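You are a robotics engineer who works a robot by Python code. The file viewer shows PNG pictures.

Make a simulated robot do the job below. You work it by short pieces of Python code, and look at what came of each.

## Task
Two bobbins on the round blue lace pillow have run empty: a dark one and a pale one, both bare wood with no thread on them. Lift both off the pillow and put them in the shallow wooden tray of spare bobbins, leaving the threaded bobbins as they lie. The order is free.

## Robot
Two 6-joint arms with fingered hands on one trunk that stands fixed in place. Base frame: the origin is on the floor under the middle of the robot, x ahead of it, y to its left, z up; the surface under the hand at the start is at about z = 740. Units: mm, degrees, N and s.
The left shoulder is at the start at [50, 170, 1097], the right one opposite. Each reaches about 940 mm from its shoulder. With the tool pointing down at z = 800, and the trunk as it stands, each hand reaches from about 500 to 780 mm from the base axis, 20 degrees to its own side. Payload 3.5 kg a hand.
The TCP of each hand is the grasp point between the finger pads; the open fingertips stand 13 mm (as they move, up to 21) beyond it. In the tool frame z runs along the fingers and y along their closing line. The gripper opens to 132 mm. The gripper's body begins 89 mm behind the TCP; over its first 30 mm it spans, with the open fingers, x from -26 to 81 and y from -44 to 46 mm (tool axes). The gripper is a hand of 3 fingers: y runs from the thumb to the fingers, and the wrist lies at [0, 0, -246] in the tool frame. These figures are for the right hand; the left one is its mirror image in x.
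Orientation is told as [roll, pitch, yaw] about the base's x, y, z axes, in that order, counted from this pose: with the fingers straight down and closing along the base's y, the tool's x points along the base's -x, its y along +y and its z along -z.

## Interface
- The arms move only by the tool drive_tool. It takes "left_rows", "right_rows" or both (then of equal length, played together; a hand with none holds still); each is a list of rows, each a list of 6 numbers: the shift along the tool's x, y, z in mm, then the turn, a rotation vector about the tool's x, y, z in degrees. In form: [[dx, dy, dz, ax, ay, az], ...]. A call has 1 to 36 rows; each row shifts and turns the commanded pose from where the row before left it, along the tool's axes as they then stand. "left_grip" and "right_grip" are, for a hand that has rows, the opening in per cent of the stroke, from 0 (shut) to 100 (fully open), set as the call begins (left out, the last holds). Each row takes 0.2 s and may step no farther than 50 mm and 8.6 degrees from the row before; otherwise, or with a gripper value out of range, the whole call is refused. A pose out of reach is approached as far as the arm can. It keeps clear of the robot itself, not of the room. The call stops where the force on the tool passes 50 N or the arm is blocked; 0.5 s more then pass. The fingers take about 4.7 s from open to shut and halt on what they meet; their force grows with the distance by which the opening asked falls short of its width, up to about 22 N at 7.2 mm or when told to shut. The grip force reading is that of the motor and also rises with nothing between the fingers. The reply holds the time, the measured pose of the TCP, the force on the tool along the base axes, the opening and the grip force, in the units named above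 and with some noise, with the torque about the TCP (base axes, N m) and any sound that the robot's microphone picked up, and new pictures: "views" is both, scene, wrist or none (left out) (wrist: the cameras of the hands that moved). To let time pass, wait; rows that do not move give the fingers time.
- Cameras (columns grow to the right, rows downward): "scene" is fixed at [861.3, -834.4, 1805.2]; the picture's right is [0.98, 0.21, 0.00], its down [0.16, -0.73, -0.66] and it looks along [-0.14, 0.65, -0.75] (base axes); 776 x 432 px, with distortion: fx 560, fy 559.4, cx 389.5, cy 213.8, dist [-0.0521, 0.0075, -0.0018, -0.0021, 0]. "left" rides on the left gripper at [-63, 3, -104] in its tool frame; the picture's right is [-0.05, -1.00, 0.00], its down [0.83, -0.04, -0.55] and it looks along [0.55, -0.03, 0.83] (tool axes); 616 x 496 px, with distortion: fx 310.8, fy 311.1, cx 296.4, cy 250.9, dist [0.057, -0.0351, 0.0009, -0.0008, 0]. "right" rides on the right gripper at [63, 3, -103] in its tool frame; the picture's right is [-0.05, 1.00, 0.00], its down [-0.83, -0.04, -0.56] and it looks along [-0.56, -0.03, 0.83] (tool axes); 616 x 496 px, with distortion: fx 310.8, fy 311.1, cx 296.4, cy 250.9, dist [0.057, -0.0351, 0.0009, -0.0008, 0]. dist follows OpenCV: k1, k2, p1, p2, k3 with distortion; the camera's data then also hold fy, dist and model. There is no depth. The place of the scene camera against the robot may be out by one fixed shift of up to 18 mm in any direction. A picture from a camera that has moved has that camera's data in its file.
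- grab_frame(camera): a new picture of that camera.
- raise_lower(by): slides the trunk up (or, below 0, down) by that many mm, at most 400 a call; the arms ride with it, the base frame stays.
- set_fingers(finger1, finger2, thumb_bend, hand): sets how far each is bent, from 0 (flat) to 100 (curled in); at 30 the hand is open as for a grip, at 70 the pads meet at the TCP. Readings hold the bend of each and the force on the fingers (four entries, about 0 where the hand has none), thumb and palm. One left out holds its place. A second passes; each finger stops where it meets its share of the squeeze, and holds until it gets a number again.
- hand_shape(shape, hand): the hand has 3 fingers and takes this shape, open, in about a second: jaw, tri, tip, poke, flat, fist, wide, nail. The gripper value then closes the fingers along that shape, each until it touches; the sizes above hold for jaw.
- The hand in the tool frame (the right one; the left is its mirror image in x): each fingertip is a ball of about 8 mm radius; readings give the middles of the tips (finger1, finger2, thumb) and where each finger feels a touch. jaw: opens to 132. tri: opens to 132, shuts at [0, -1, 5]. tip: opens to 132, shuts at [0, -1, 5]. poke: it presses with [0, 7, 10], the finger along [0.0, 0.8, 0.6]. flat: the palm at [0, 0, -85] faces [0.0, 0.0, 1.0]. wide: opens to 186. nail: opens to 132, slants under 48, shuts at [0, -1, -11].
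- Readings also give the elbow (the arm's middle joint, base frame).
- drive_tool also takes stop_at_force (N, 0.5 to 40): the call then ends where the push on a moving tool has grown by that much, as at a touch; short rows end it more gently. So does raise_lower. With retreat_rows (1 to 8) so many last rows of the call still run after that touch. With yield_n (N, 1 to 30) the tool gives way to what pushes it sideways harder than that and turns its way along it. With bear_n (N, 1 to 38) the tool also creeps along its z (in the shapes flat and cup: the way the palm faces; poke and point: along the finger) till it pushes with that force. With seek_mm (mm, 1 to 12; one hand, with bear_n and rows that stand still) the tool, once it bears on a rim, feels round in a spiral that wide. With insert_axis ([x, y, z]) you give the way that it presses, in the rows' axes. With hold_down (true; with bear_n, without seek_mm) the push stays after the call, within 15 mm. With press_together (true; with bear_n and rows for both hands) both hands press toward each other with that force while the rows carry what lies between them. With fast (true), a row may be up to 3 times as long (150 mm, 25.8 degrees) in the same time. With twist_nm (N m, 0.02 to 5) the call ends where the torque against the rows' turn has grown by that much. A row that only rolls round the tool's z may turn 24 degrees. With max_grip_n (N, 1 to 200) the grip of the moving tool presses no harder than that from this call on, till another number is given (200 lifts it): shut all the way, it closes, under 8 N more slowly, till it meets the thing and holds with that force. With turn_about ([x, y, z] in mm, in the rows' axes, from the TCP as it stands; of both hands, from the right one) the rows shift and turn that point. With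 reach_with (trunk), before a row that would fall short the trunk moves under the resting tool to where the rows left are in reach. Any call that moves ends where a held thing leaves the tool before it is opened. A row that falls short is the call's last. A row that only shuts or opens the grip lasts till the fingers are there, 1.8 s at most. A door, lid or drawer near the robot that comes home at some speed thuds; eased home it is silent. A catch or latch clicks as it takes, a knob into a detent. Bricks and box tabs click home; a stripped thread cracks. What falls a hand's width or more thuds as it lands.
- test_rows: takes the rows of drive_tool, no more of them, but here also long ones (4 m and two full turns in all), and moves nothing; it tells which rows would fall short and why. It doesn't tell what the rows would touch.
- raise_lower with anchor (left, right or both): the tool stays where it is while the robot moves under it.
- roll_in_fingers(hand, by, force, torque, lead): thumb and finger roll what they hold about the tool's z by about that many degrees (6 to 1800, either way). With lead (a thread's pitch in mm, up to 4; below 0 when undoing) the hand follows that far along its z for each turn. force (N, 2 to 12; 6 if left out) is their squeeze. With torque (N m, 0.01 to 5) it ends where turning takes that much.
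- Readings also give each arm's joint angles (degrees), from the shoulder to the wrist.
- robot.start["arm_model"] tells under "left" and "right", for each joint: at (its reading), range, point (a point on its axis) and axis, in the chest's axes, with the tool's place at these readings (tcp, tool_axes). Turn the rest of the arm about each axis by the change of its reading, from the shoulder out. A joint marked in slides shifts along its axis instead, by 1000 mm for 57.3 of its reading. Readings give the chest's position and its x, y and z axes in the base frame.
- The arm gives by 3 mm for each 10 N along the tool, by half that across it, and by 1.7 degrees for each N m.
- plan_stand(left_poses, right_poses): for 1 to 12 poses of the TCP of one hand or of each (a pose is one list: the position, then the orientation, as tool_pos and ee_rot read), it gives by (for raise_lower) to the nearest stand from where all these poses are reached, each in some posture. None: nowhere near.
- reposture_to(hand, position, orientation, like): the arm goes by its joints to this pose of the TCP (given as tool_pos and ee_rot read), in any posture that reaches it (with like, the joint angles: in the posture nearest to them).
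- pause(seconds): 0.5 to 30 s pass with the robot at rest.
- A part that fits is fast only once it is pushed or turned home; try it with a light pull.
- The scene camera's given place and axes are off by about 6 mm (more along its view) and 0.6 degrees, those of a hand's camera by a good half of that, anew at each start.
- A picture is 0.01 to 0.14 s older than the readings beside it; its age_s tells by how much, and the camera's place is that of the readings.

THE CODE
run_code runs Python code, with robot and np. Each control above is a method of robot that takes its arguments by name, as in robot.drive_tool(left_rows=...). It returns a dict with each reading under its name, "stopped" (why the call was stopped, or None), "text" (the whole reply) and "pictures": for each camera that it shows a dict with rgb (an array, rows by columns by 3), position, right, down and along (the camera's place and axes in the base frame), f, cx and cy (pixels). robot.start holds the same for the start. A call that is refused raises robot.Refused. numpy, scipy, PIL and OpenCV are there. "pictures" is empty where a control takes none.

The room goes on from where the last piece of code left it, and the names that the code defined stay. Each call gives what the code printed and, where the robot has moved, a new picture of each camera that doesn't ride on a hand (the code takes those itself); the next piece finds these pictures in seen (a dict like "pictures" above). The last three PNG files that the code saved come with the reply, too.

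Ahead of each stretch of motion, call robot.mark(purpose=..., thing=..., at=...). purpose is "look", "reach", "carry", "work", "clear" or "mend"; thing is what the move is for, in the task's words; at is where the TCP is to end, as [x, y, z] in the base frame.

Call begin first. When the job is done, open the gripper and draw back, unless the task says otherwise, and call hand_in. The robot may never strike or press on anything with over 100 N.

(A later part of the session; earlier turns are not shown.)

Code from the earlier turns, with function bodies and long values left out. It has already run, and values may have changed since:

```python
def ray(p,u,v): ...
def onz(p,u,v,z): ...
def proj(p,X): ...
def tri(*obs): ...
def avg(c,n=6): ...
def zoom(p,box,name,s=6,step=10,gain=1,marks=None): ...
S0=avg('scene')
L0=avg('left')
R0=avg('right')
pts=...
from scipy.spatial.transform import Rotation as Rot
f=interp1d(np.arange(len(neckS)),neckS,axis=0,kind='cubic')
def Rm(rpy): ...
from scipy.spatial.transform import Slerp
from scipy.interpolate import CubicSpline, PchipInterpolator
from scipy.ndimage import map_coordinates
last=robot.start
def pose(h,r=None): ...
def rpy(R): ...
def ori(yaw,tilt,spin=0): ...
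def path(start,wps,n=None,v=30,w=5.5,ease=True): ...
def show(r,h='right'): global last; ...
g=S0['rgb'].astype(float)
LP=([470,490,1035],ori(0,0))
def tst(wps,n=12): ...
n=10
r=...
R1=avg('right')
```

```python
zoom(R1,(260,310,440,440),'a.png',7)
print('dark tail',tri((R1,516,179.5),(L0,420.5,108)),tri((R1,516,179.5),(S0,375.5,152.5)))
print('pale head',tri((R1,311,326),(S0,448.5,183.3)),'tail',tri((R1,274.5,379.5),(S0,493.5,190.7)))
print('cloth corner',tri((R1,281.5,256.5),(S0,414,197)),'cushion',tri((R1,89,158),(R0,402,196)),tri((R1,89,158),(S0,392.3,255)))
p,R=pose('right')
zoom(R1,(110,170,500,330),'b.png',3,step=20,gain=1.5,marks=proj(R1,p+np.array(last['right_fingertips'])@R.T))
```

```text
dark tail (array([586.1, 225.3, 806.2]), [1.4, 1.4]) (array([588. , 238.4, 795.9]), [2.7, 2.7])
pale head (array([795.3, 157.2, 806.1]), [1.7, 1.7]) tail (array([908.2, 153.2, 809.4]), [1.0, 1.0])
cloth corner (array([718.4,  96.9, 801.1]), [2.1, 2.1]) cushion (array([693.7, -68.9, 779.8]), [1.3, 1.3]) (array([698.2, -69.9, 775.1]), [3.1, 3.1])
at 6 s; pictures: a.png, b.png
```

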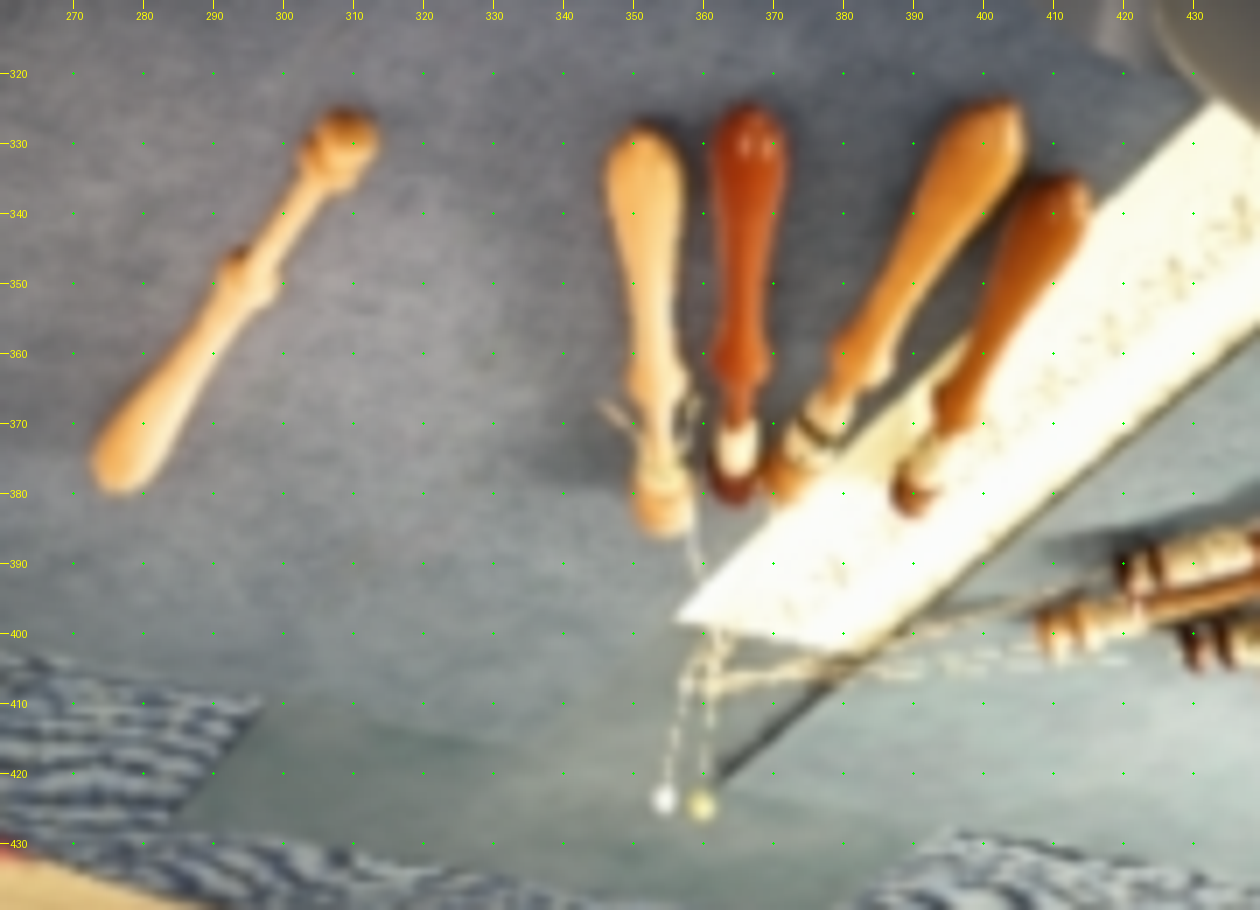

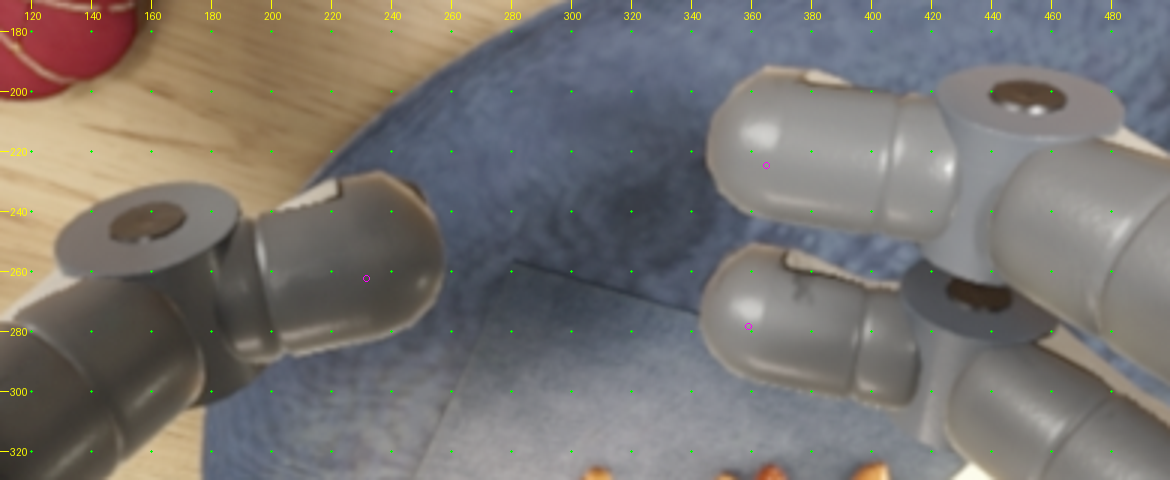

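```python
r=robot.drive_tool(right_rows=path(pose('right'),[([612,225,875],ori(41,4)),([612.5,251,845],ori(43.4,3.5))],n=9))
show(r)
R2=avg('right');S2=avg('scene')
p,R=pose('right')
zoom(R2,(0,0,616,496),'a.png',2,step=50,marks=proj(R2,[[612.5,251,z] for z in (795,800,805,810)]))
```

```text
stopped: None t 8.0 chest [1.8, 2.5, 996.3]
   tool_pos [610.6, 250.2, 844.8]
   ee_rot [0.0, -3.6, 43.5]
   ft_force [0.1, 0.1, -0.3]
   finger_gap 29.9
   gripper_force 0.0
   bend [66.0, 66.0, 51.0]
   finger forces [0.0, 0.0, 0.0, 0.1, 0.0, 0.1]
   fingertips [[12.1, 23.4, -10.0], [-11.4, 22.9, -9.6], [0.1, -23.7, -11.9]]
   joint angles [-36.8, 97.8, 0.0, 15.5, 0.4, -94.2, -96.7]
  * right joints allow a turn about the tool's z of [270.0, -70.0]
at 8 s; pictures: scene, a.png
```

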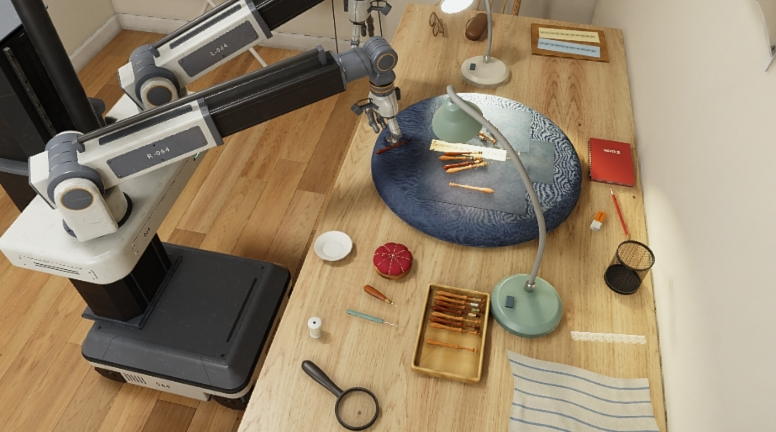

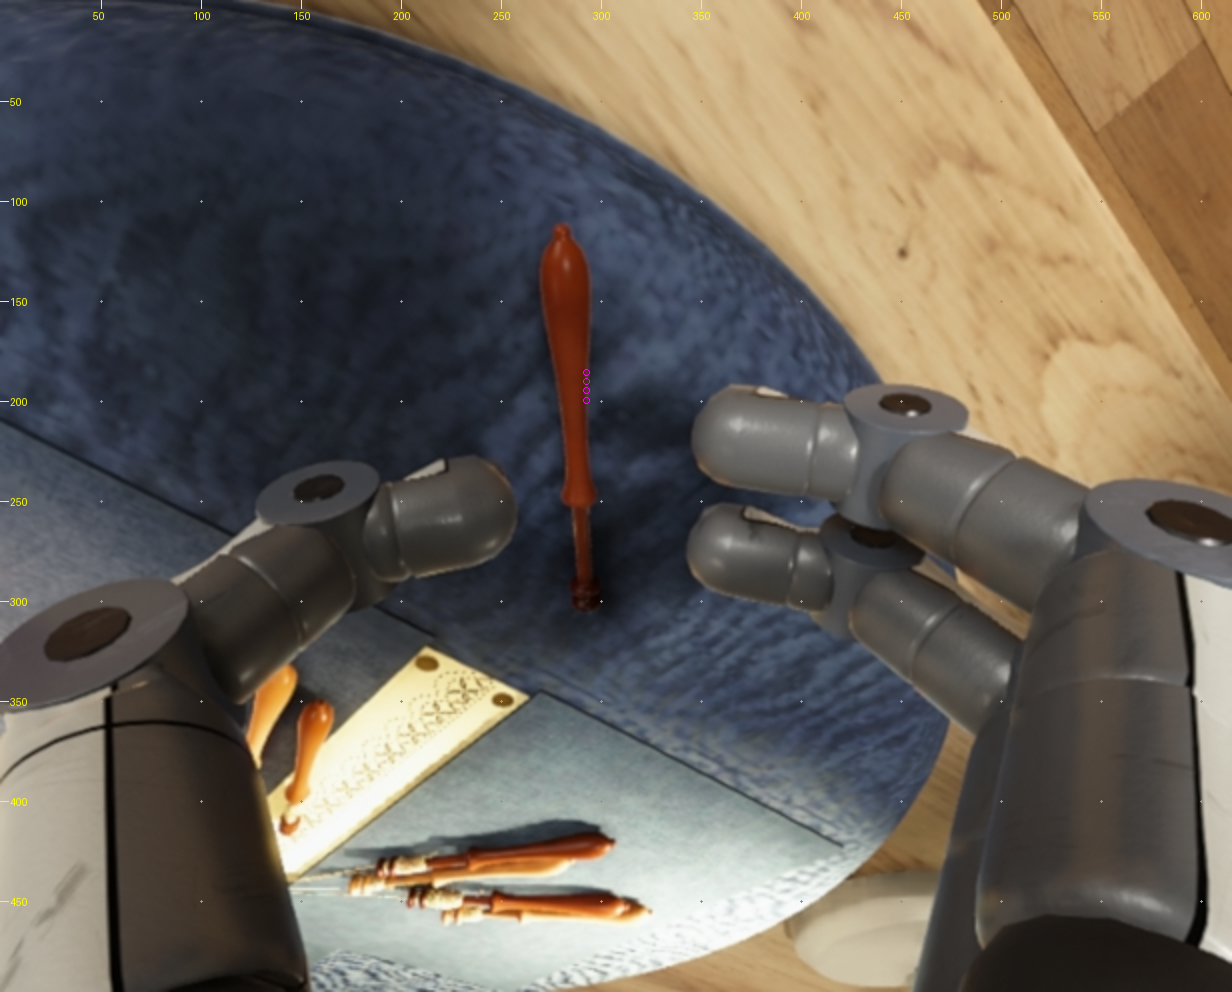

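```python
from scipy.optimize import least_squares
def corr(p,x):
    q=dict(p);A=np.stack([p['right'],p['down'],p['along']],1)
    B=A@Rot.from_rotvec(x[3:6],degrees=True).as_matrix()
    q['position']=np.array(p['position'])+A@x[:3];q['right'],q['down'],q['along']=B.T
    return q
OB={k:[('s',S0,a),('r',R0,b)] for k,(a,b) in pts.items() if k not in('spool','collar')}
OB['pincushion'].append(('r',R1,(89,158)))
OB['dtail']=[('r',R1,(516,180)),('r',R2,(280,112)),('l',L0,(420.5,108)),('s',S0,(375.3,152.6))]
OB['dcollar']=[('r',R2,(289,249)),('l',L0,(385.5,44))]
OB['dneck']=[('r',R2,(291.7,292.5)),('l',L0,(363.5,6.5)),('s',S0,(407,140))]
OB['dhead']=[('r',R2,(292.5,304)),('s',S0,(411,138.7))]
OB['phead']=[('r',R1,(310,327)),('s',S0,(448.5,183.3))]
OB['ptail']=[('r',R1,(274.5,379.5)),('s',S0,(493.5,190.7))]
OB['cc']=[('r',R1,(281.5,256.5)),('s',S0,(414,197))]
OB['card1']=[('r',R2,(212.5,322.5)),('s',S0,(429,149.2)),('r',R1,(433.5,323))]
OB['card2']=[('r',R2,(264,348)),('s',S0,(432,138.5))]
p2,Rr2=pose('right');tips2=p2+np.array(last['right_fingertips'])@Rr2.T
tipuv=np.array([(369,218),(363,273.5),(233.5,254.5)])
def BA():
    keys=list(OB);X0=np.concatenate([tri(*[(p,*uv) for c,p,uv in OB[k]])[0] for k in keys])
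    def res(x):
        C={'s':x[:6],'r':x[6:12],'l':x[12:18]};out=[x[:6]/[9,9,12,.6,.6,.6],x[6:12]/[2.5,2.5,3,.35,.35,.35],x[12:18]/[2.5,2.5,3,.35,.35,.35]]
        for i,k in enumerate(keys):
            for c,p,uv in OB[k]: out.append((proj(corr(p,C[c]),x[18+3*i:21+3*i])[0]-uv)/(.6 if c=='s' else 1.2))
        out.append((proj(corr(R2,C['r']),tips2)-tipuv).ravel()/2)
        return np.concatenate(out)
    s=least_squares(res,np.r_[np.zeros(18),X0],loss='soft_l1')
    print(s.cost,s.x[:18].reshape(3,6))
    X={k:s.x[18+3*i:21+3*i] for i,k in enumerate(keys)}
    for k in X: print(k,X[k])
    return s.x[:6],s.x[6:12],X
cs,cr,X=BA()
for k in ['dtail','dcollar','dneck','dhead']: print(k,(X[k]-p2)@Rr2)
zoom(R2,(230,100,350,320),'a.png',5,gain=1.8)
```

```text
25.069372918086994 [[-3.79 -1.39 -1.29 -0.22  0.04  0.07]
 [-1.38  0.33  2.19 -0.03 -0.46 -0.21]
 [ 2.83 -0.32 -1.18  0.09  0.18  0.17]]
tray near-left [ 793.79 -119.87  753.04]
tray far-left [ 926.99 -120.16  756.75]
tray far-right [ 927.55 -325.19  756.01]
tray near-right [ 794.17 -324.89  754.66]
switch [ 973.8  -137.57  769.11]
lone tail [ 809.09 -258.47  744.99]
lone head [ 918.36 -258.4   747.63]
pincushion [697.73 -73.51 775.67]
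cloth [ 979.35 -237.63  737.6 ]
dtail [588.88 221.09 807.74]
dcollar [638.21 266.54 810.9 ]
dneck [662.81 289.26 809.22]
dhead [671.46 296.79 808.02]
phead [794.17 150.43 808.38]
ptail [906.65 147.95 809.97]
cc [717.64  92.07 802.05]
card1 [726.4  270.67 802.35]
card2 [725.76 314.88 802.32]
dtail [38.05 -6.16 34.74]
dcollar [-29.08  -7.15  35.79]
dneck [-62.4   -7.6   39.57]
dhead [-73.76  -8.1   41.49]
at 8 s; pictures: a.png
```

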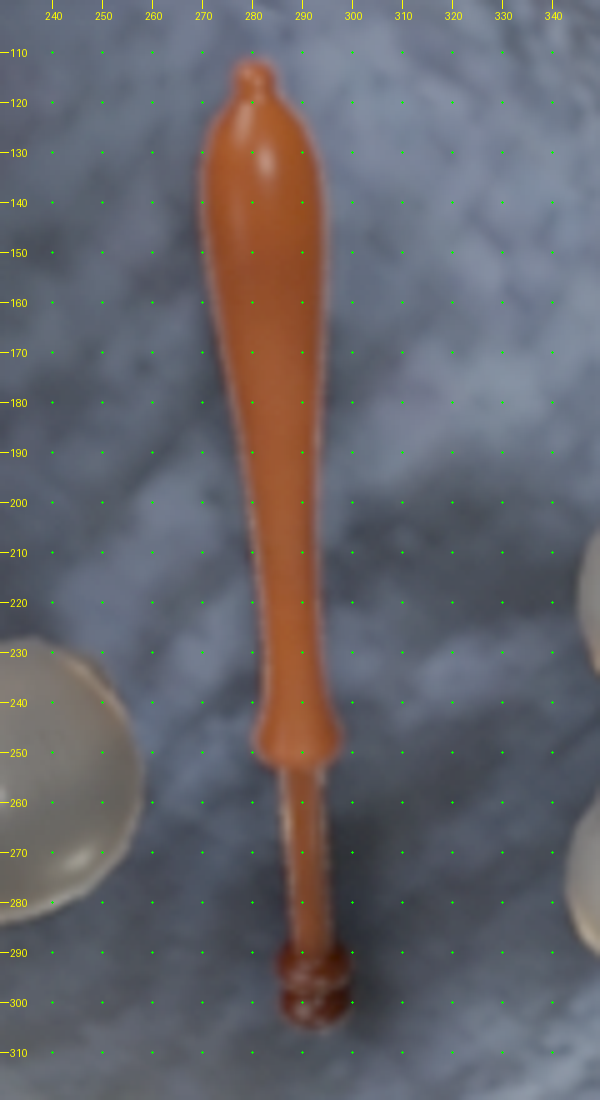

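```python
d=X['dhead']-X['dtail'];d[2]=0;d/=np.linalg.norm(d);yaw=np.degrees(np.arctan2(d[1],d[0]));G=X['dtail']+28*d;print(yaw,G)
robot.mark(purpose='reach',thing='dark empty bobbin',at=[float(G[0]),float(G[1]),802])
r=robot.drive_tool(right_rows=path(pose('right'),[([G[0],G[1],824],ori(yaw,1.5)),([G[0],G[1],809],ori(yaw,1.2))],n=7),right_grip=17)
show(r)
R3=avg('right');p,R=pose('right')
zoom(R3,(130,100,480,400),'a.png',3,step=20,gain=1.5,marks=proj(corr(R3,cr),[X[k] for k in ['dtail','dcollar','dneck','dhead']]+list(p+np.array(last['right_fingertips'])@R.T)))
```

```text
42.507723203675106 [609.52 240.01 807.74]
stopped: None t 9.7 chest [1.8, 2.5, 996.3]
   tool_pos [611.0, 241.0, 809.6]
   ee_rot [0.2, -1.4, 42.7]
   ft_force [-0.8, -0.2, 0.1]
   finger_gap 21.3
   gripper_force 0.1
   bend [69.0, 69.0, 52.0]
   finger forces [0.1, 0.0, 0.0, 0.1, 0.0, 0.0]
   fingertips [[11.8, 19.2, -10.9], [-12.4, 19.7, -11.7], [-0.7, -19.7, -12.1]]
   joint angles [-36.0, 94.9, 0.0, 15.5, 0.4, -93.5, -96.6]
  * right joints allow a turn about the tool's z of [260.0, -70.0]
at 10 s; pictures: scene, a.png
```

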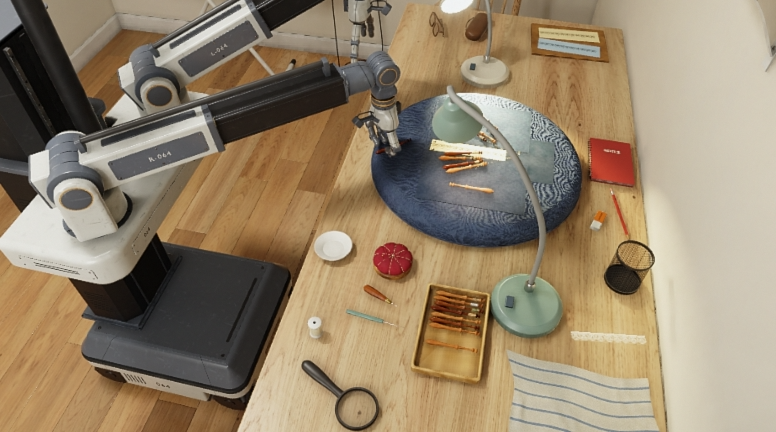

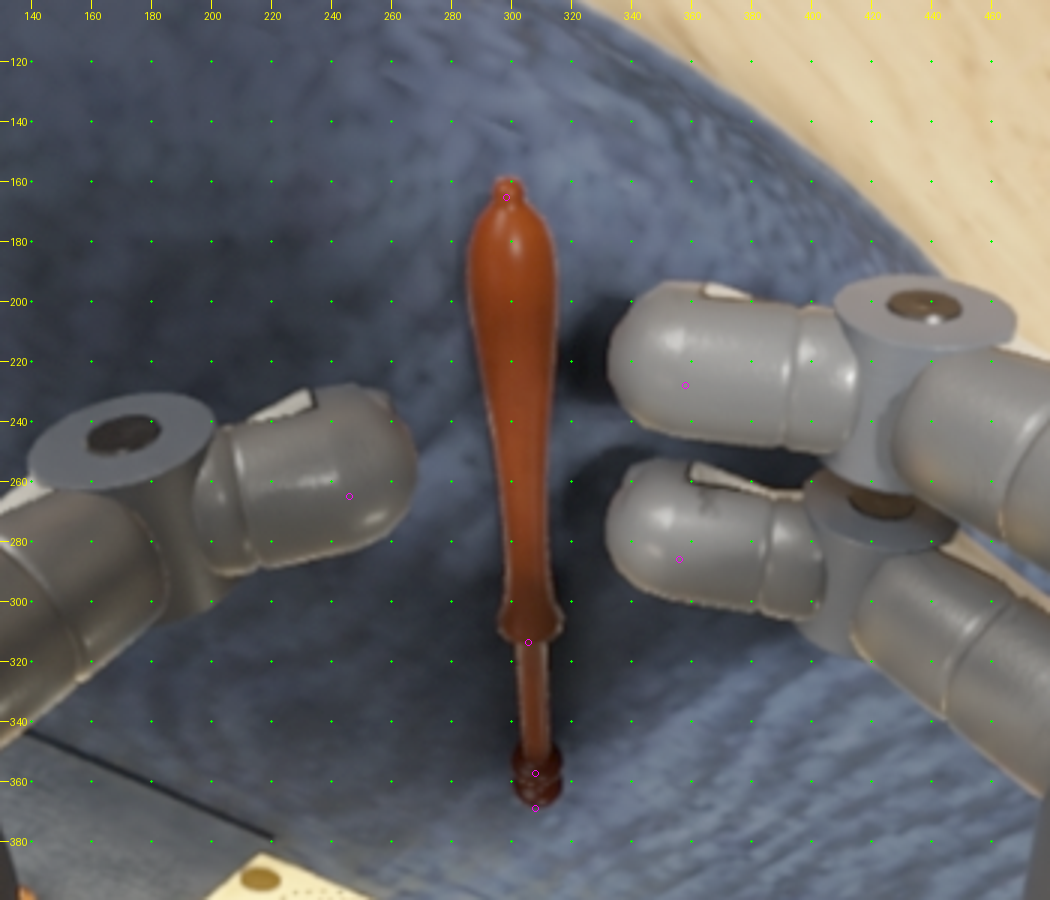

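```python
r=robot.drive_tool(right_rows=[[0,0,2,0,0,0]]*9,stop_at_force=2.5);show(r)
print(r['text'][:300])
if r['stopped']:
    r=robot.drive_tool(right_rows=[[0]*6]*4,right_grip=0,max_grip_n=5,bear_n=3);show(r)
R4=avg('right');p,R=pose('right')
zoom(R4,(130,100,480,400),'a.png',3,step=20,gain=1.5,marks=proj(corr(R4,cr),[X[k] for k in ['dtail','dcollar','dneck','dhead']]+list(p+np.array(last['right_fingertips'])@R.T)))
```

```text
stopped: stopped in row 9 (right hand): the force on the tool changed by as much as was asked; the commanded pose now lies on the row's line, as far along as the tool got t 11.9 chest [1.8, 2.5, 996.3]
   tool_pos [609.9, 240.0, 797.1]
   ee_rot [0.2, -1.4, 42.7]
   ft_force [-0.7, 1.1, 1.7]
   finger_gap 21.9
   gripper_force 0.0
   bend [69.0, 69.0, 52.0]
   finger forces [0.0, 0.1, 0.0, 0.0, 0.8, 0.0]
   fingertips [[11.8, 19.2, -10.9], [-12.4, 19.7, -11.7], [-0.7, -19.7, -12.1]]
   joint angles [-36.1, 93.9, 0.0, 15.4, 0.4, -92.5, -96.6]
  * right_touch [None, None, [4.0, -17.4, -2.8]]
  * right joints allow a turn about the tool's z of [260.0, -70.0]
  * stopped in row 9 (right hand) the force on the tool changed by as much as was asked; the commanded pose now lies on the row's line, as far along as the tool got
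time_s: 11.9
left_tool_pos: [488.1, 488.3, 946.4]
left_ee_rot: [0.0, 0.1, -0.1]
left_ft_force: [-0.1, -0.6, 0.0]
left_moment: [-0.02, -0.02, 0.0]
left_finger_gap: 131.9
left_gripper_force: 0.1
left_shape: jaw
left_bend: [30.0, 30.0, 30.0]
left_finger forces: [0.1, 0.0, 0.0, 0.1, 0.0, 0.0]
left_finge
stopped: None t 14.1 chest [1.7, 2.4, 996.3]
   tool_pos [610.5, 239.3, 795.9]
   ee_rot [0.2, -1.3, 42.6]
   ft_force [-0.1, -0.1, 2.0]
   finger_gap 3.3
   gripper_force 4.6
   bend [74.0, 74.0, 88.0]
   finger forces [2.4, 1.9, 0.0, 0.0, 5.0, 0.0]
   fingertips [[12.3, 8.6, -10.7], [-12.4, 7.6, -11.5], [0.0, -13.7, -12.2]]
   joint angles [-36.0, 93.7, 0.0, 15.4, 0.4, -92.3, -96.6]
  * left_mean force [0.2, 0.11, 0.27]
  * right_mean force [-0.1, -0.05, 2.21]
  * right_touch [[11.9, 2.0, -9.5], [-12.6, 1.4, -9.1], [1.2, -5.5, -9.0]]
  * right joints allow a turn about the tool's z of [260.0, -70.0]
at 14 s; pictures: scene, a.png
```

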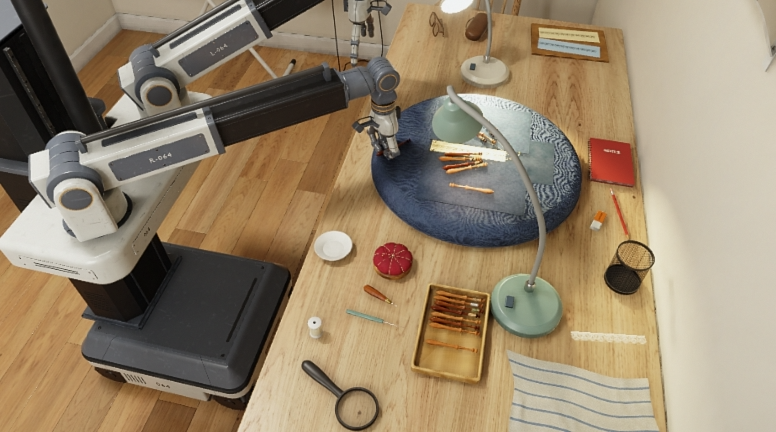

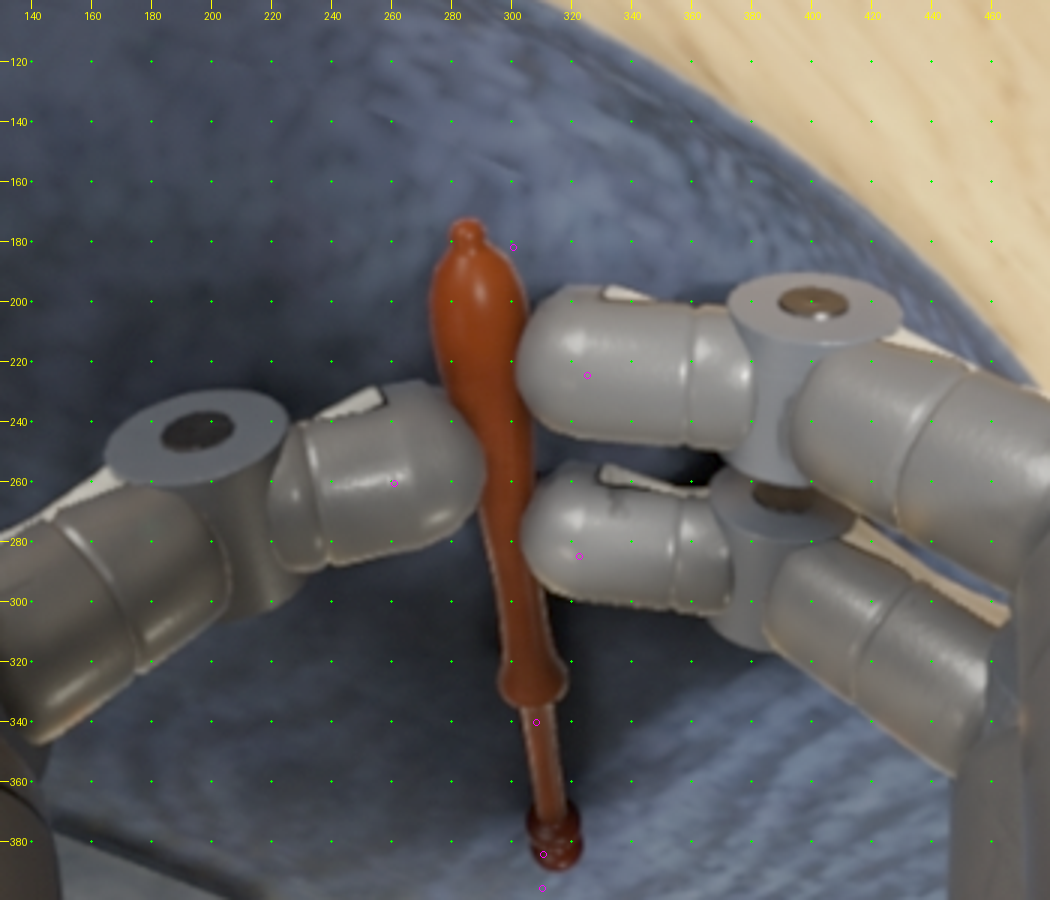

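```python
robot.mark(purpose='carry',thing='dark empty bobbin',at=[834,-290,750])
r=robot.drive_tool(right_rows=[[0,0,-5,0,0,0]]+[[0,0,-8,0,0,0]]*4);show(r)
R5=avg('right');p,R=pose('right')
zoom(R5,(130,100,480,400),'a.png',3,step=20,gain=1.5)
```

```text
stopped: None t 15.5 chest [1.8, 2.5, 996.3]
   tool_pos [610.1, 241.0, 832.1]
   ee_rot [0.2, -1.4, 42.8]
   ft_force [-0.3, 0.1, -0.4]
   finger_gap 1.6
   gripper_force 4.7
   bend [74.0, 75.0, 88.0]
   finger forces [2.6, 1.6, 0.0, 0.1, 5.1, 0.0]
   fingertips [[11.7, 7.8, -10.5], [-12.0, 6.8, -10.9], [-0.4, -12.6, -11.8]]
   joint angles [-36.0, 96.7, 0.0, 15.5, 0.4, -95.3, -96.6]
  * right_touch [[13.8, 2.1, -6.1], [-12.8, 1.6, -2.9], [3.7, -5.9, -4.5]]
  * right joints allow a turn about the tool's z of [260.0, -70.0]
at 16 s; pictures: scene, a.png
```

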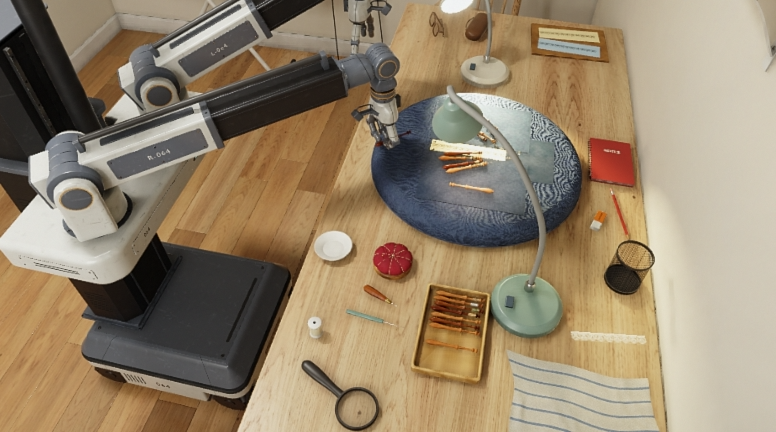

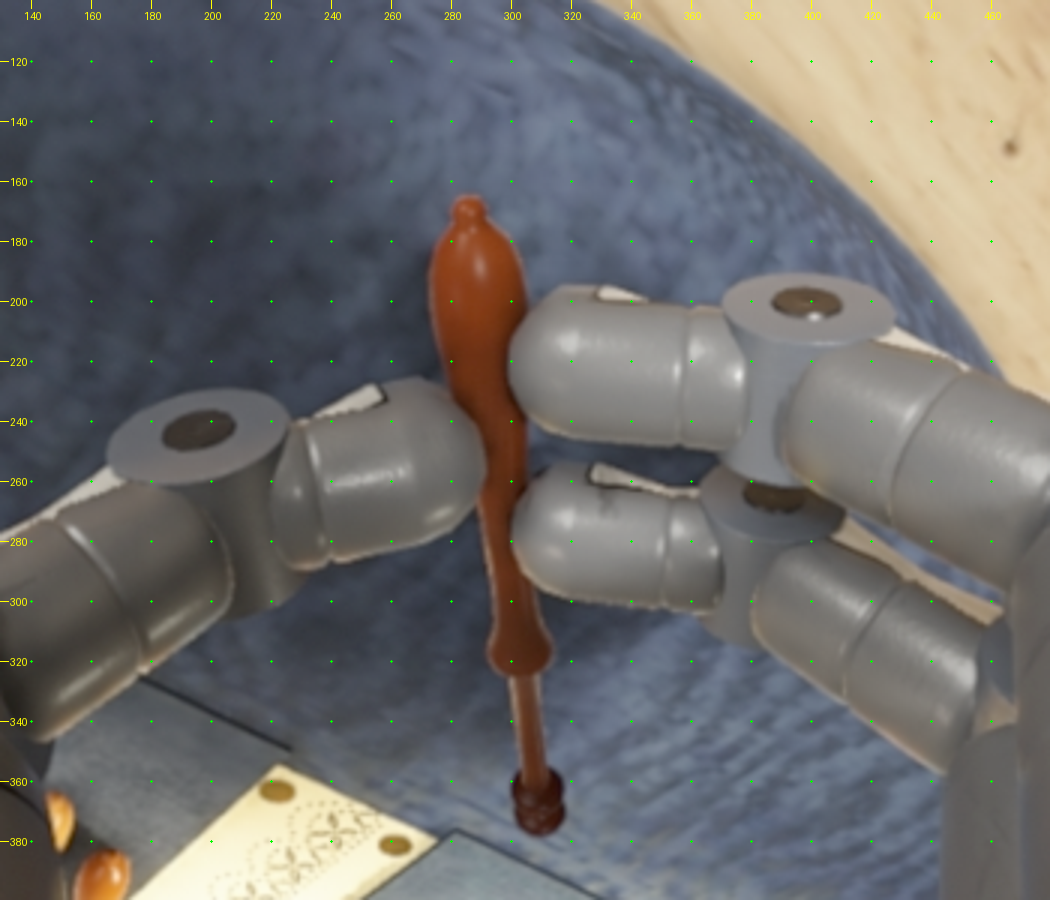

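```python
r=robot.pause(seconds=1.0);show(r)
R6=avg('right')
zoom(R6,(130,100,480,400),'a.png',3,step=20,gain=1.5)
```

```text
stopped: None t 16.5 chest [1.8, 2.5, 996.3]
   tool_pos [610.1, 241.0, 831.7]
   ee_rot [0.2, -1.4, 42.8]
   ft_force [0.4, 0.2, 0.4]
   finger_gap 1.6
   gripper_force 4.8
   bend [74.0, 75.0, 88.0]
   finger forces [2.7, 1.5, 0.0, 0.0, 4.9, 0.0]
   fingertips [[11.7, 7.8, -10.5], [-12.0, 6.8, -10.9], [-0.4, -12.6, -11.8]]
   joint angles [-36.0, 96.7, 0.0, 15.6, 0.4, -95.3, -96.6]
  * left_mean force [0.27, 0.15, 0.21]
  * right_mean force [0.17, 0.07, -0.16]
  * right_touch [[12.9, 1.4, -5.5], [-12.6, 3.0, -2.8], [4.0, -5.7, -3.8]]
at 17 s; pictures: scene, a.png
```

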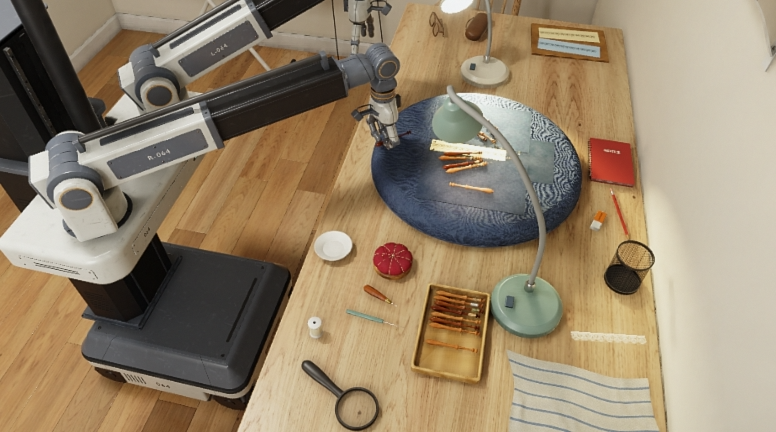

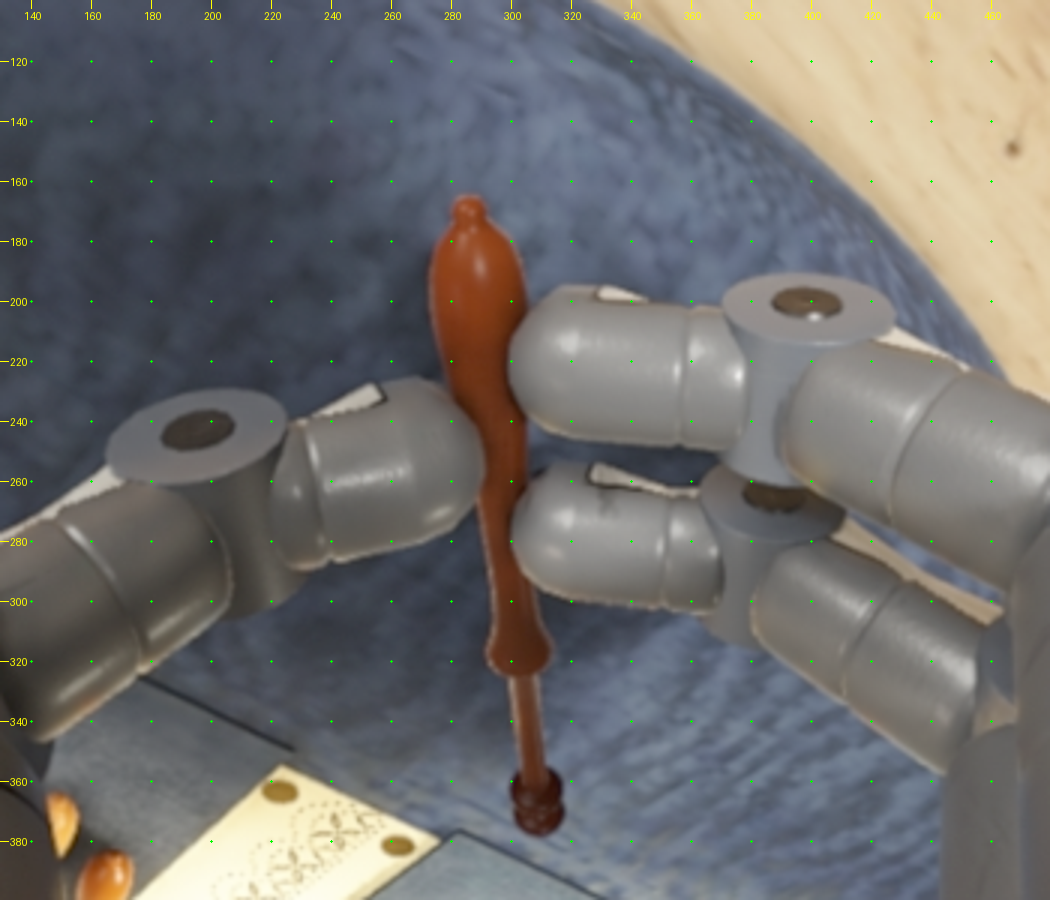

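```python
rows=path(pose('right'),[([655,60,848],ori(24,6)),([745,-170,835],ori(4,16)),([832,-292,785],ori(-3,24))],n=26)
print(robot.test_rows(right_rows=rows)['text'][:300])
r=robot.drive_tool(right_rows=rows);show(r)
R7=avg('right');S7=avg('scene')
zoom(R7,(0,0,616,496),'a.png',2,step=50,marks=proj(corr(R7,cr),[X[k] for k in X if k[:4] in('tray','lone','swit')]))
```

```text
every row is in reach
right fingertips at the last pose, as now bent (base frame): [[816.0, -285.0, 791.0], [838.0, -287.0, 801.0], [826.0, -305.0, 796.0]]
stopped: None t 22.2 chest [1.5, -0.7, 998.2]
   tool_pos [831.5, -293.7, 787.1]
   ee_rot [-0.1, -24.0, -3.2]
   ft_force [0.0, 0.4, 0.1]
   finger_gap 1.6
   gripper_force 5.0
   bend [74.0, 75.0, 88.0]
   finger forces [2.9, 1.8, 0.0, 0.0, 5.3, 0.0]
   fingertips [[12.1, 7.7, -10.6], [-12.0, 6.8, -10.9], [0.1, -12.3, -11.7]]
   joint angles [9.8, 91.2, 0.0, 15.5, 2.8, -67.3, -97.2]
  * right_touch [[12.2, 1.9, -7.1], [-9.4, 1.8, -3.6], [5.1, -6.6, -4.5]]
  * right joints allow a turn about the tool's z of [270.0, -70.0]
at 22 s; pictures: scene, a.png
```

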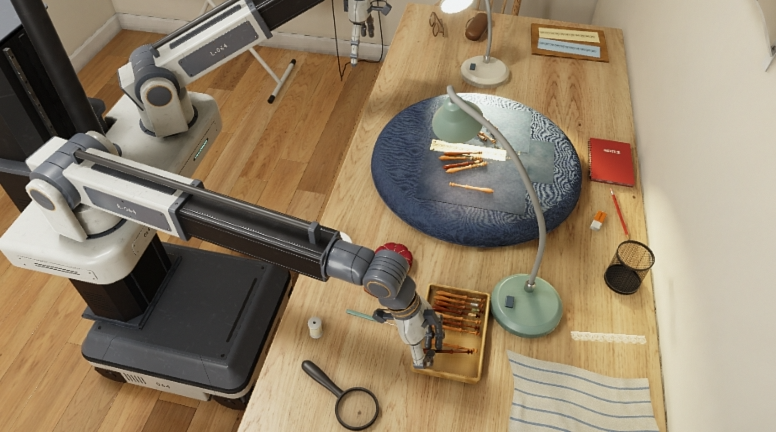

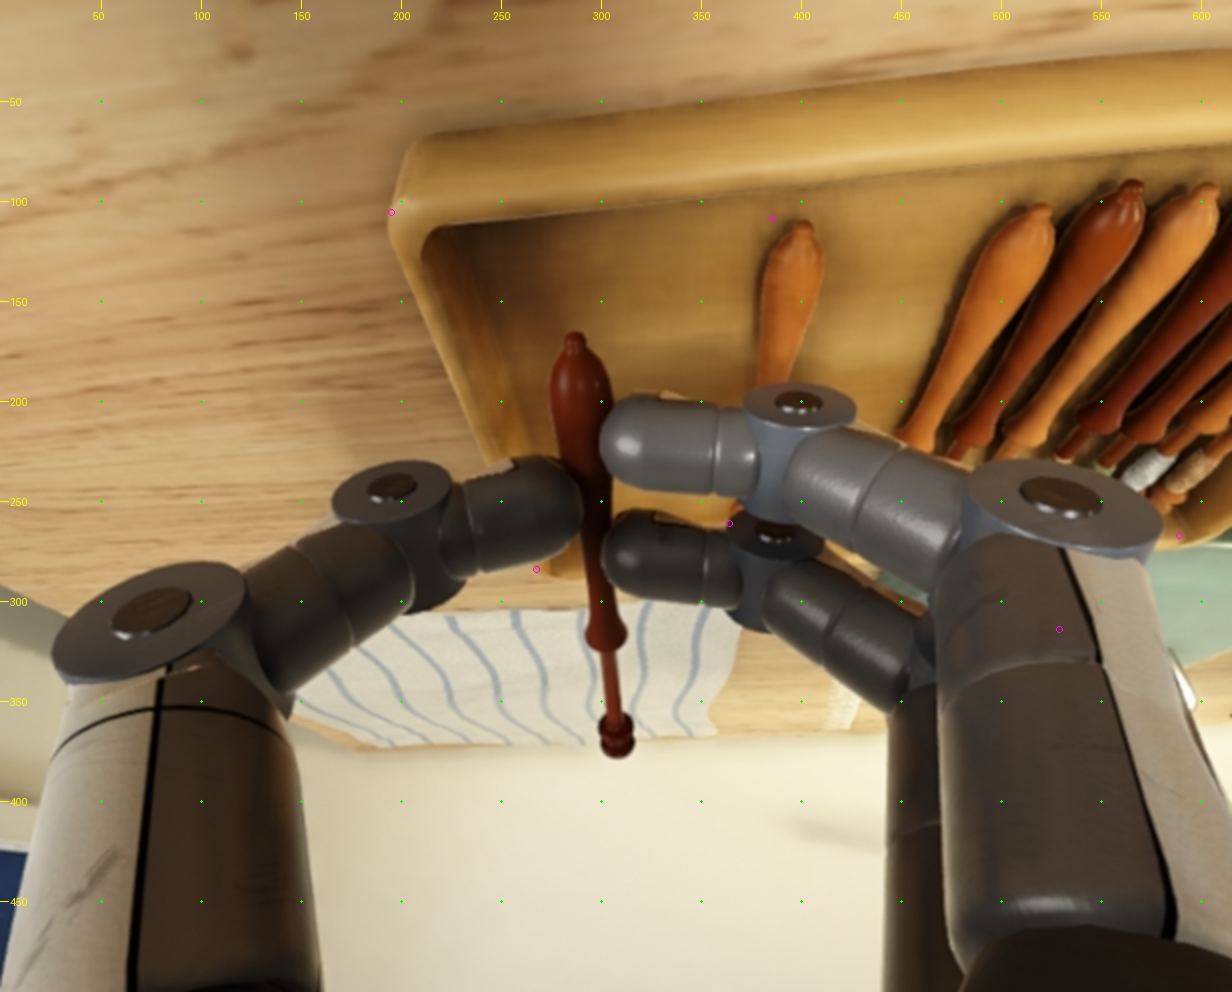

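```python
OB['lone tail'].append(('r',R7,(401.5,111)))
OB['tray near-right'].append(('r',R7,(200,107)))
OB['dtail'].append(('r',R3,(299,160.5)));OB['dcollar'].append(('r',R3,(306.5,308)));OB['dneck'].append(('r',R3,(308,355)));OB['dhead'].append(('r',R3,(309,366.5)))
cs,cr,X=BA()
q=corr(R7,cr)
for z in (752,756,760): print(z,onz(q,300,104,z),onz(q,450,86,z),onz(q,213,140,z),onz(q,245,215,z),onz(q,280,288,z))
print(onz(q,521,103,X['lone tail'][2]))
p,R=pose('right')
# bobbin in hand
def fitb(q,obs,x0):
    def res(x):
        d=x[3:]/np.linalg.norm(x[3:])
        return np.r_[np.concatenate([proj(q,x[:3]+s*d)[0]-uv for s,uv in obs]),np.linalg.norm(x[3:])-1,(((x[:3]+30*d)-p)@R)[2]/2+2.5]
    s=least_squares(res,x0);return s.x[:3],s.x[3:],s.cost
b0,bd,c=fitb(q,[(0,(286,166.5)),(67,(302.5,318.5)),(100.5,(307.5,365)),(112,(309,376))],np.r_[p+R@[30,-5,-7],-R[:,0]])
print(b0,bd,c,(b0-p)@R,bd@R)
```

```text
33.83653398955686 [[-7.85 -4.56 13.88 -0.27  0.2   0.07]
 [-1.98  0.4   1.97 -0.03 -0.15 -0.26]
 [ 2.39  0.19 -1.53  0.03  0.2   0.17]]
tray near-left [ 791.39 -118.33  757.13]
tray far-left [ 922.95 -118.53  760.95]
tray far-right [ 923.09 -321.16  760.69]
tray near-right [ 791.33 -321.38  760.22]
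switch [ 969.13 -135.77  773.28]
lone tail [ 806.35 -254.32  750.86]
lone head [ 914.16 -255.22  752.31]
pincushion [696.55 -71.66 777.69]
cloth [ 974.48 -234.6   742.22]
dtail [588.01 220.59 807.76]
dcollar [637.71 266.59 808.61]
dneck [662.43 289.39 808.41]
dhead [671.11 297.42 807.05]
phead [792.14 150.79 809.72]
ptail [903.39 148.48 811.37]
cc [716.28  92.6  803.52]
card1 [725.39 270.84 802.89]
card2 [724.71 314.9  802.84]
752 [ 798.9  -289.98  752.  ] [ 798.38 -240.31  752.  ] [ 810.01 -324.62  752.  ] [ 855.92 -323.49  752.  ] [ 943.2  -318.32  752.  ]
756 [ 796.34 -289.82  756.  ] [ 795.84 -242.12  756.  ] [ 807.02 -323.08  756.  ] [ 851.1 -322.   756. ] [ 934.92 -317.04  756.  ]
760 [ 793.78 -289.66  760.  ] [ 793.31 -243.92  760.  ] [ 804.02 -321.55  760.  ] [ 846.29 -320.52  760.  ] [ 926.65 -315.75  760.  ]
[ 808.29 -213.14  750.86]
[ 798.91 -294.74  782.12] [ 0.93 -0.01  0.36] 2.318672806155645 [31.7  -2.87 -8.66] [-1.    0.04  0.05]
at 22 s; pictures: none, as the robot has not moved
```

```python
robot.mark(purpose='carry',thing='dark empty bobbin',at=[835,-287,754])
r=robot.drive_tool(right_rows=path(pose('right'),[([835,-288,772],ori(-2.5,24.3)),([835,-287,753.5],ori(-2.5,24.3))],n=8),stop_at_force=3);show(r)
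R8=avg('right')
zoom(R8,(0,0,616,496),'a.png',2,step=50)
```

```text
stopped: stopped in row 8 (right hand): the force on the tool changed by as much as was asked; the commanded pose now lies on the row's line, as far along as the tool got t 24.5 chest [1.5, -0.7, 998.2]
   tool_pos [834.1, -287.1, 756.0]
   ee_rot [0.0, -24.5, -2.2]
   ft_force [-0.6, 0.4, -0.7]
   finger_gap 1.6
   gripper_force 5.1
   bend [74.0, 75.0, 88.0]
   finger forces [3.0, 1.8, 0.0, 0.0, 5.3, 0.0]
   fingertips [[12.1, 7.7, -10.6], [-12.0, 6.8, -10.9], [0.1, -12.3, -11.7]]
   joint angles [9.5, 88.6, 0.0, 15.6, 3.2, -64.4, -98.1]
  * right_touch [[12.0, 1.9, -6.9], [-10.3, 2.0, -3.7], [5.1, -6.0, -4.1]]
  * right joints allow a turn about the tool's z of [270.0, -70.0]
  * stopped in row 8 (right hand) the force on the tool changed by as much as was asked; the commanded pose now lies on the row's line, as far along as the tool got
at 25 s; pictures: scene, a.png
```

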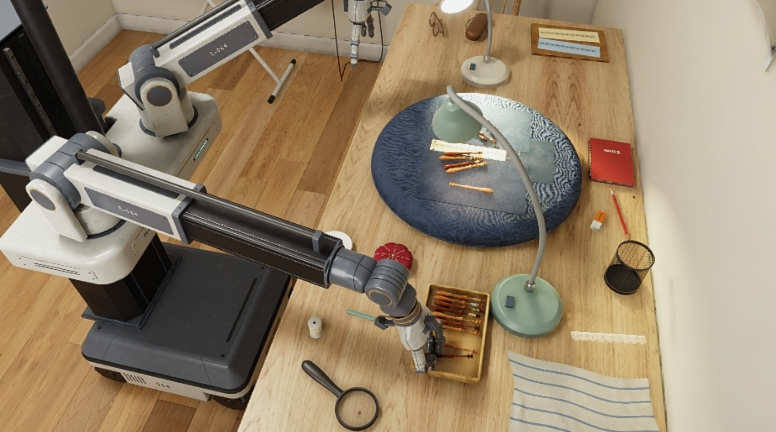

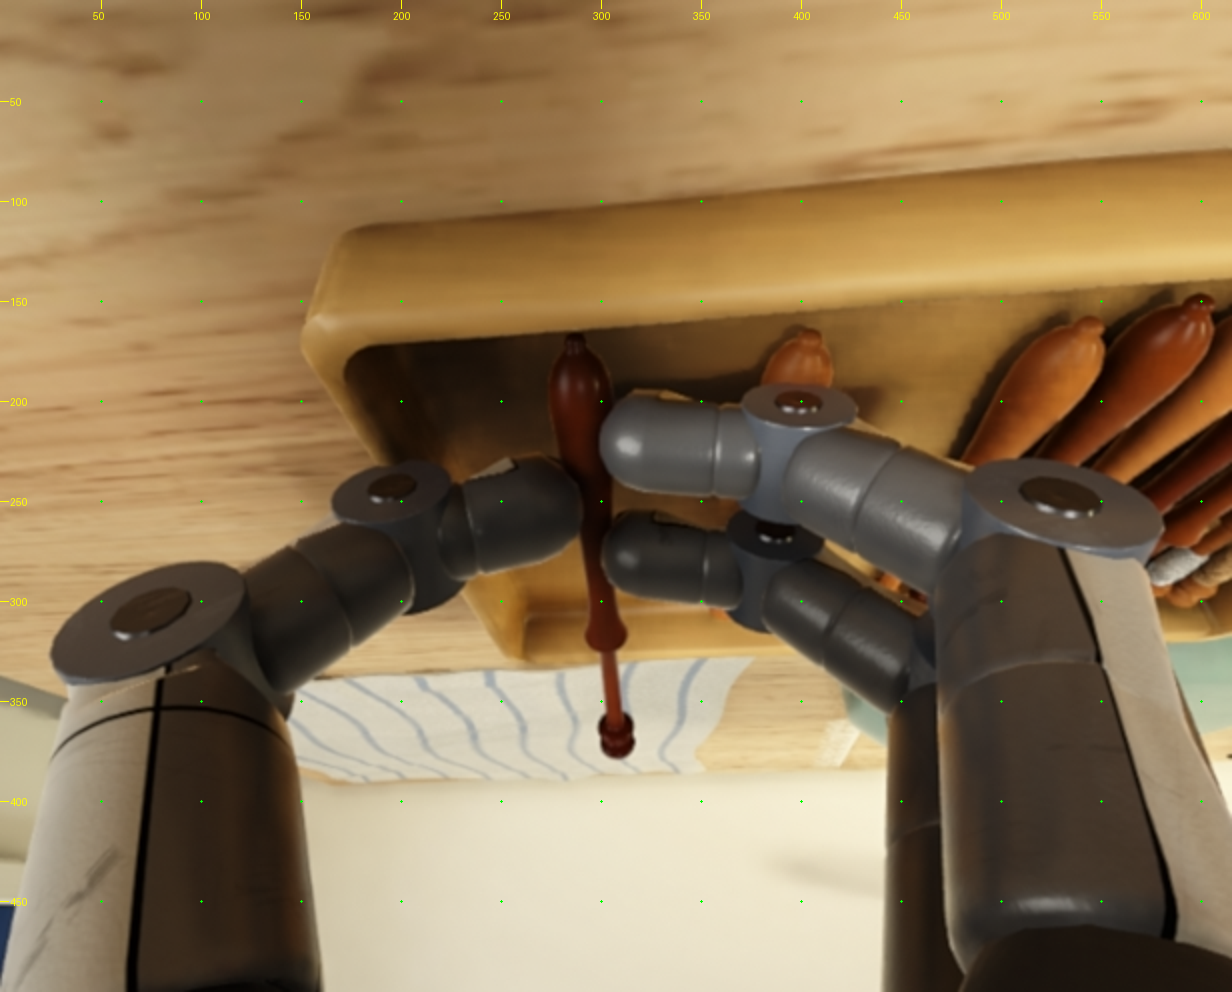

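```python
robot.mark(purpose='clear',thing='dark empty bobbin',at=[822,-280,800])
r=robot.drive_tool(right_rows=[[0]*6],right_grip=12);show(r)
R9=avg('right',2)
zoom(R9,(100,100,616,400),'a.png',2,step=50,gain=1.4)
if r['right_gripper_force']<1:
    r=robot.drive_tool(right_rows=path(pose('right'),[([831,-287,772],ori(-2.2,24.5)),([815,-275,805],ori(-2,25))],n=5));show(r)
    R10=avg('right')
    zoom(R10,(0,0,616,496),'b.png',2,step=50)
```

```text
stopped: None t 25.7 chest [1.4, -0.7, 998.2]
   tool_pos [834.0, -287.0, 756.4]
   ee_rot [-0.1, -24.5, -2.2]
   ft_force [0.1, 0.9, 0.2]
   finger_gap 14.6
   gripper_force 0.0
   bend [71.0, 71.0, 54.0]
   finger forces [0.0, 0.0, 0.0, 0.0, 0.9, 0.0]
   fingertips [[12.4, 16.5, -9.8], [-12.2, 16.4, -10.7], [-0.2, -16.9, -12.6]]
   joint angles [9.5, 88.6, 0.0, 15.6, 3.2, -64.4, -98.1]
  * left_mean force [-0.19, 0.01, 0.09]
  * right_mean force [0.07, -0.02, 0.23]
  * right_touch [None, None, [3.0, -32.3, -7.9]]
  * right joints allow a turn about the tool's z of [270.0, -70.0]
stopped: None t 27.2 chest [1.5, -0.7, 998.2]
   tool_pos [817.6, -275.2, 803.8]
   ee_rot [0.0, -24.8, -2.2]
   ft_force [-0.7, 0.4, -0.2]
   finger_gap 15.3
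   gripper_force 0.0
   bend [71.0, 71.0, 55.0]
   finger forces [0.0, 0.0, 0.0, 0.0, 0.0, 0.0]
   fingertips [[12.4, 16.5, -9.8], [-12.2, 16.4, -10.7], [-0.2, -16.9, -12.6]]
   joint angles [8.7, 92.6, 0.0, 14.4, 3.0, -67.9, -97.1]
  * right joints allow a turn about the tool's z of [270.0, -70.0]
at 27 s; pictures: scene, a.png, b.png
```

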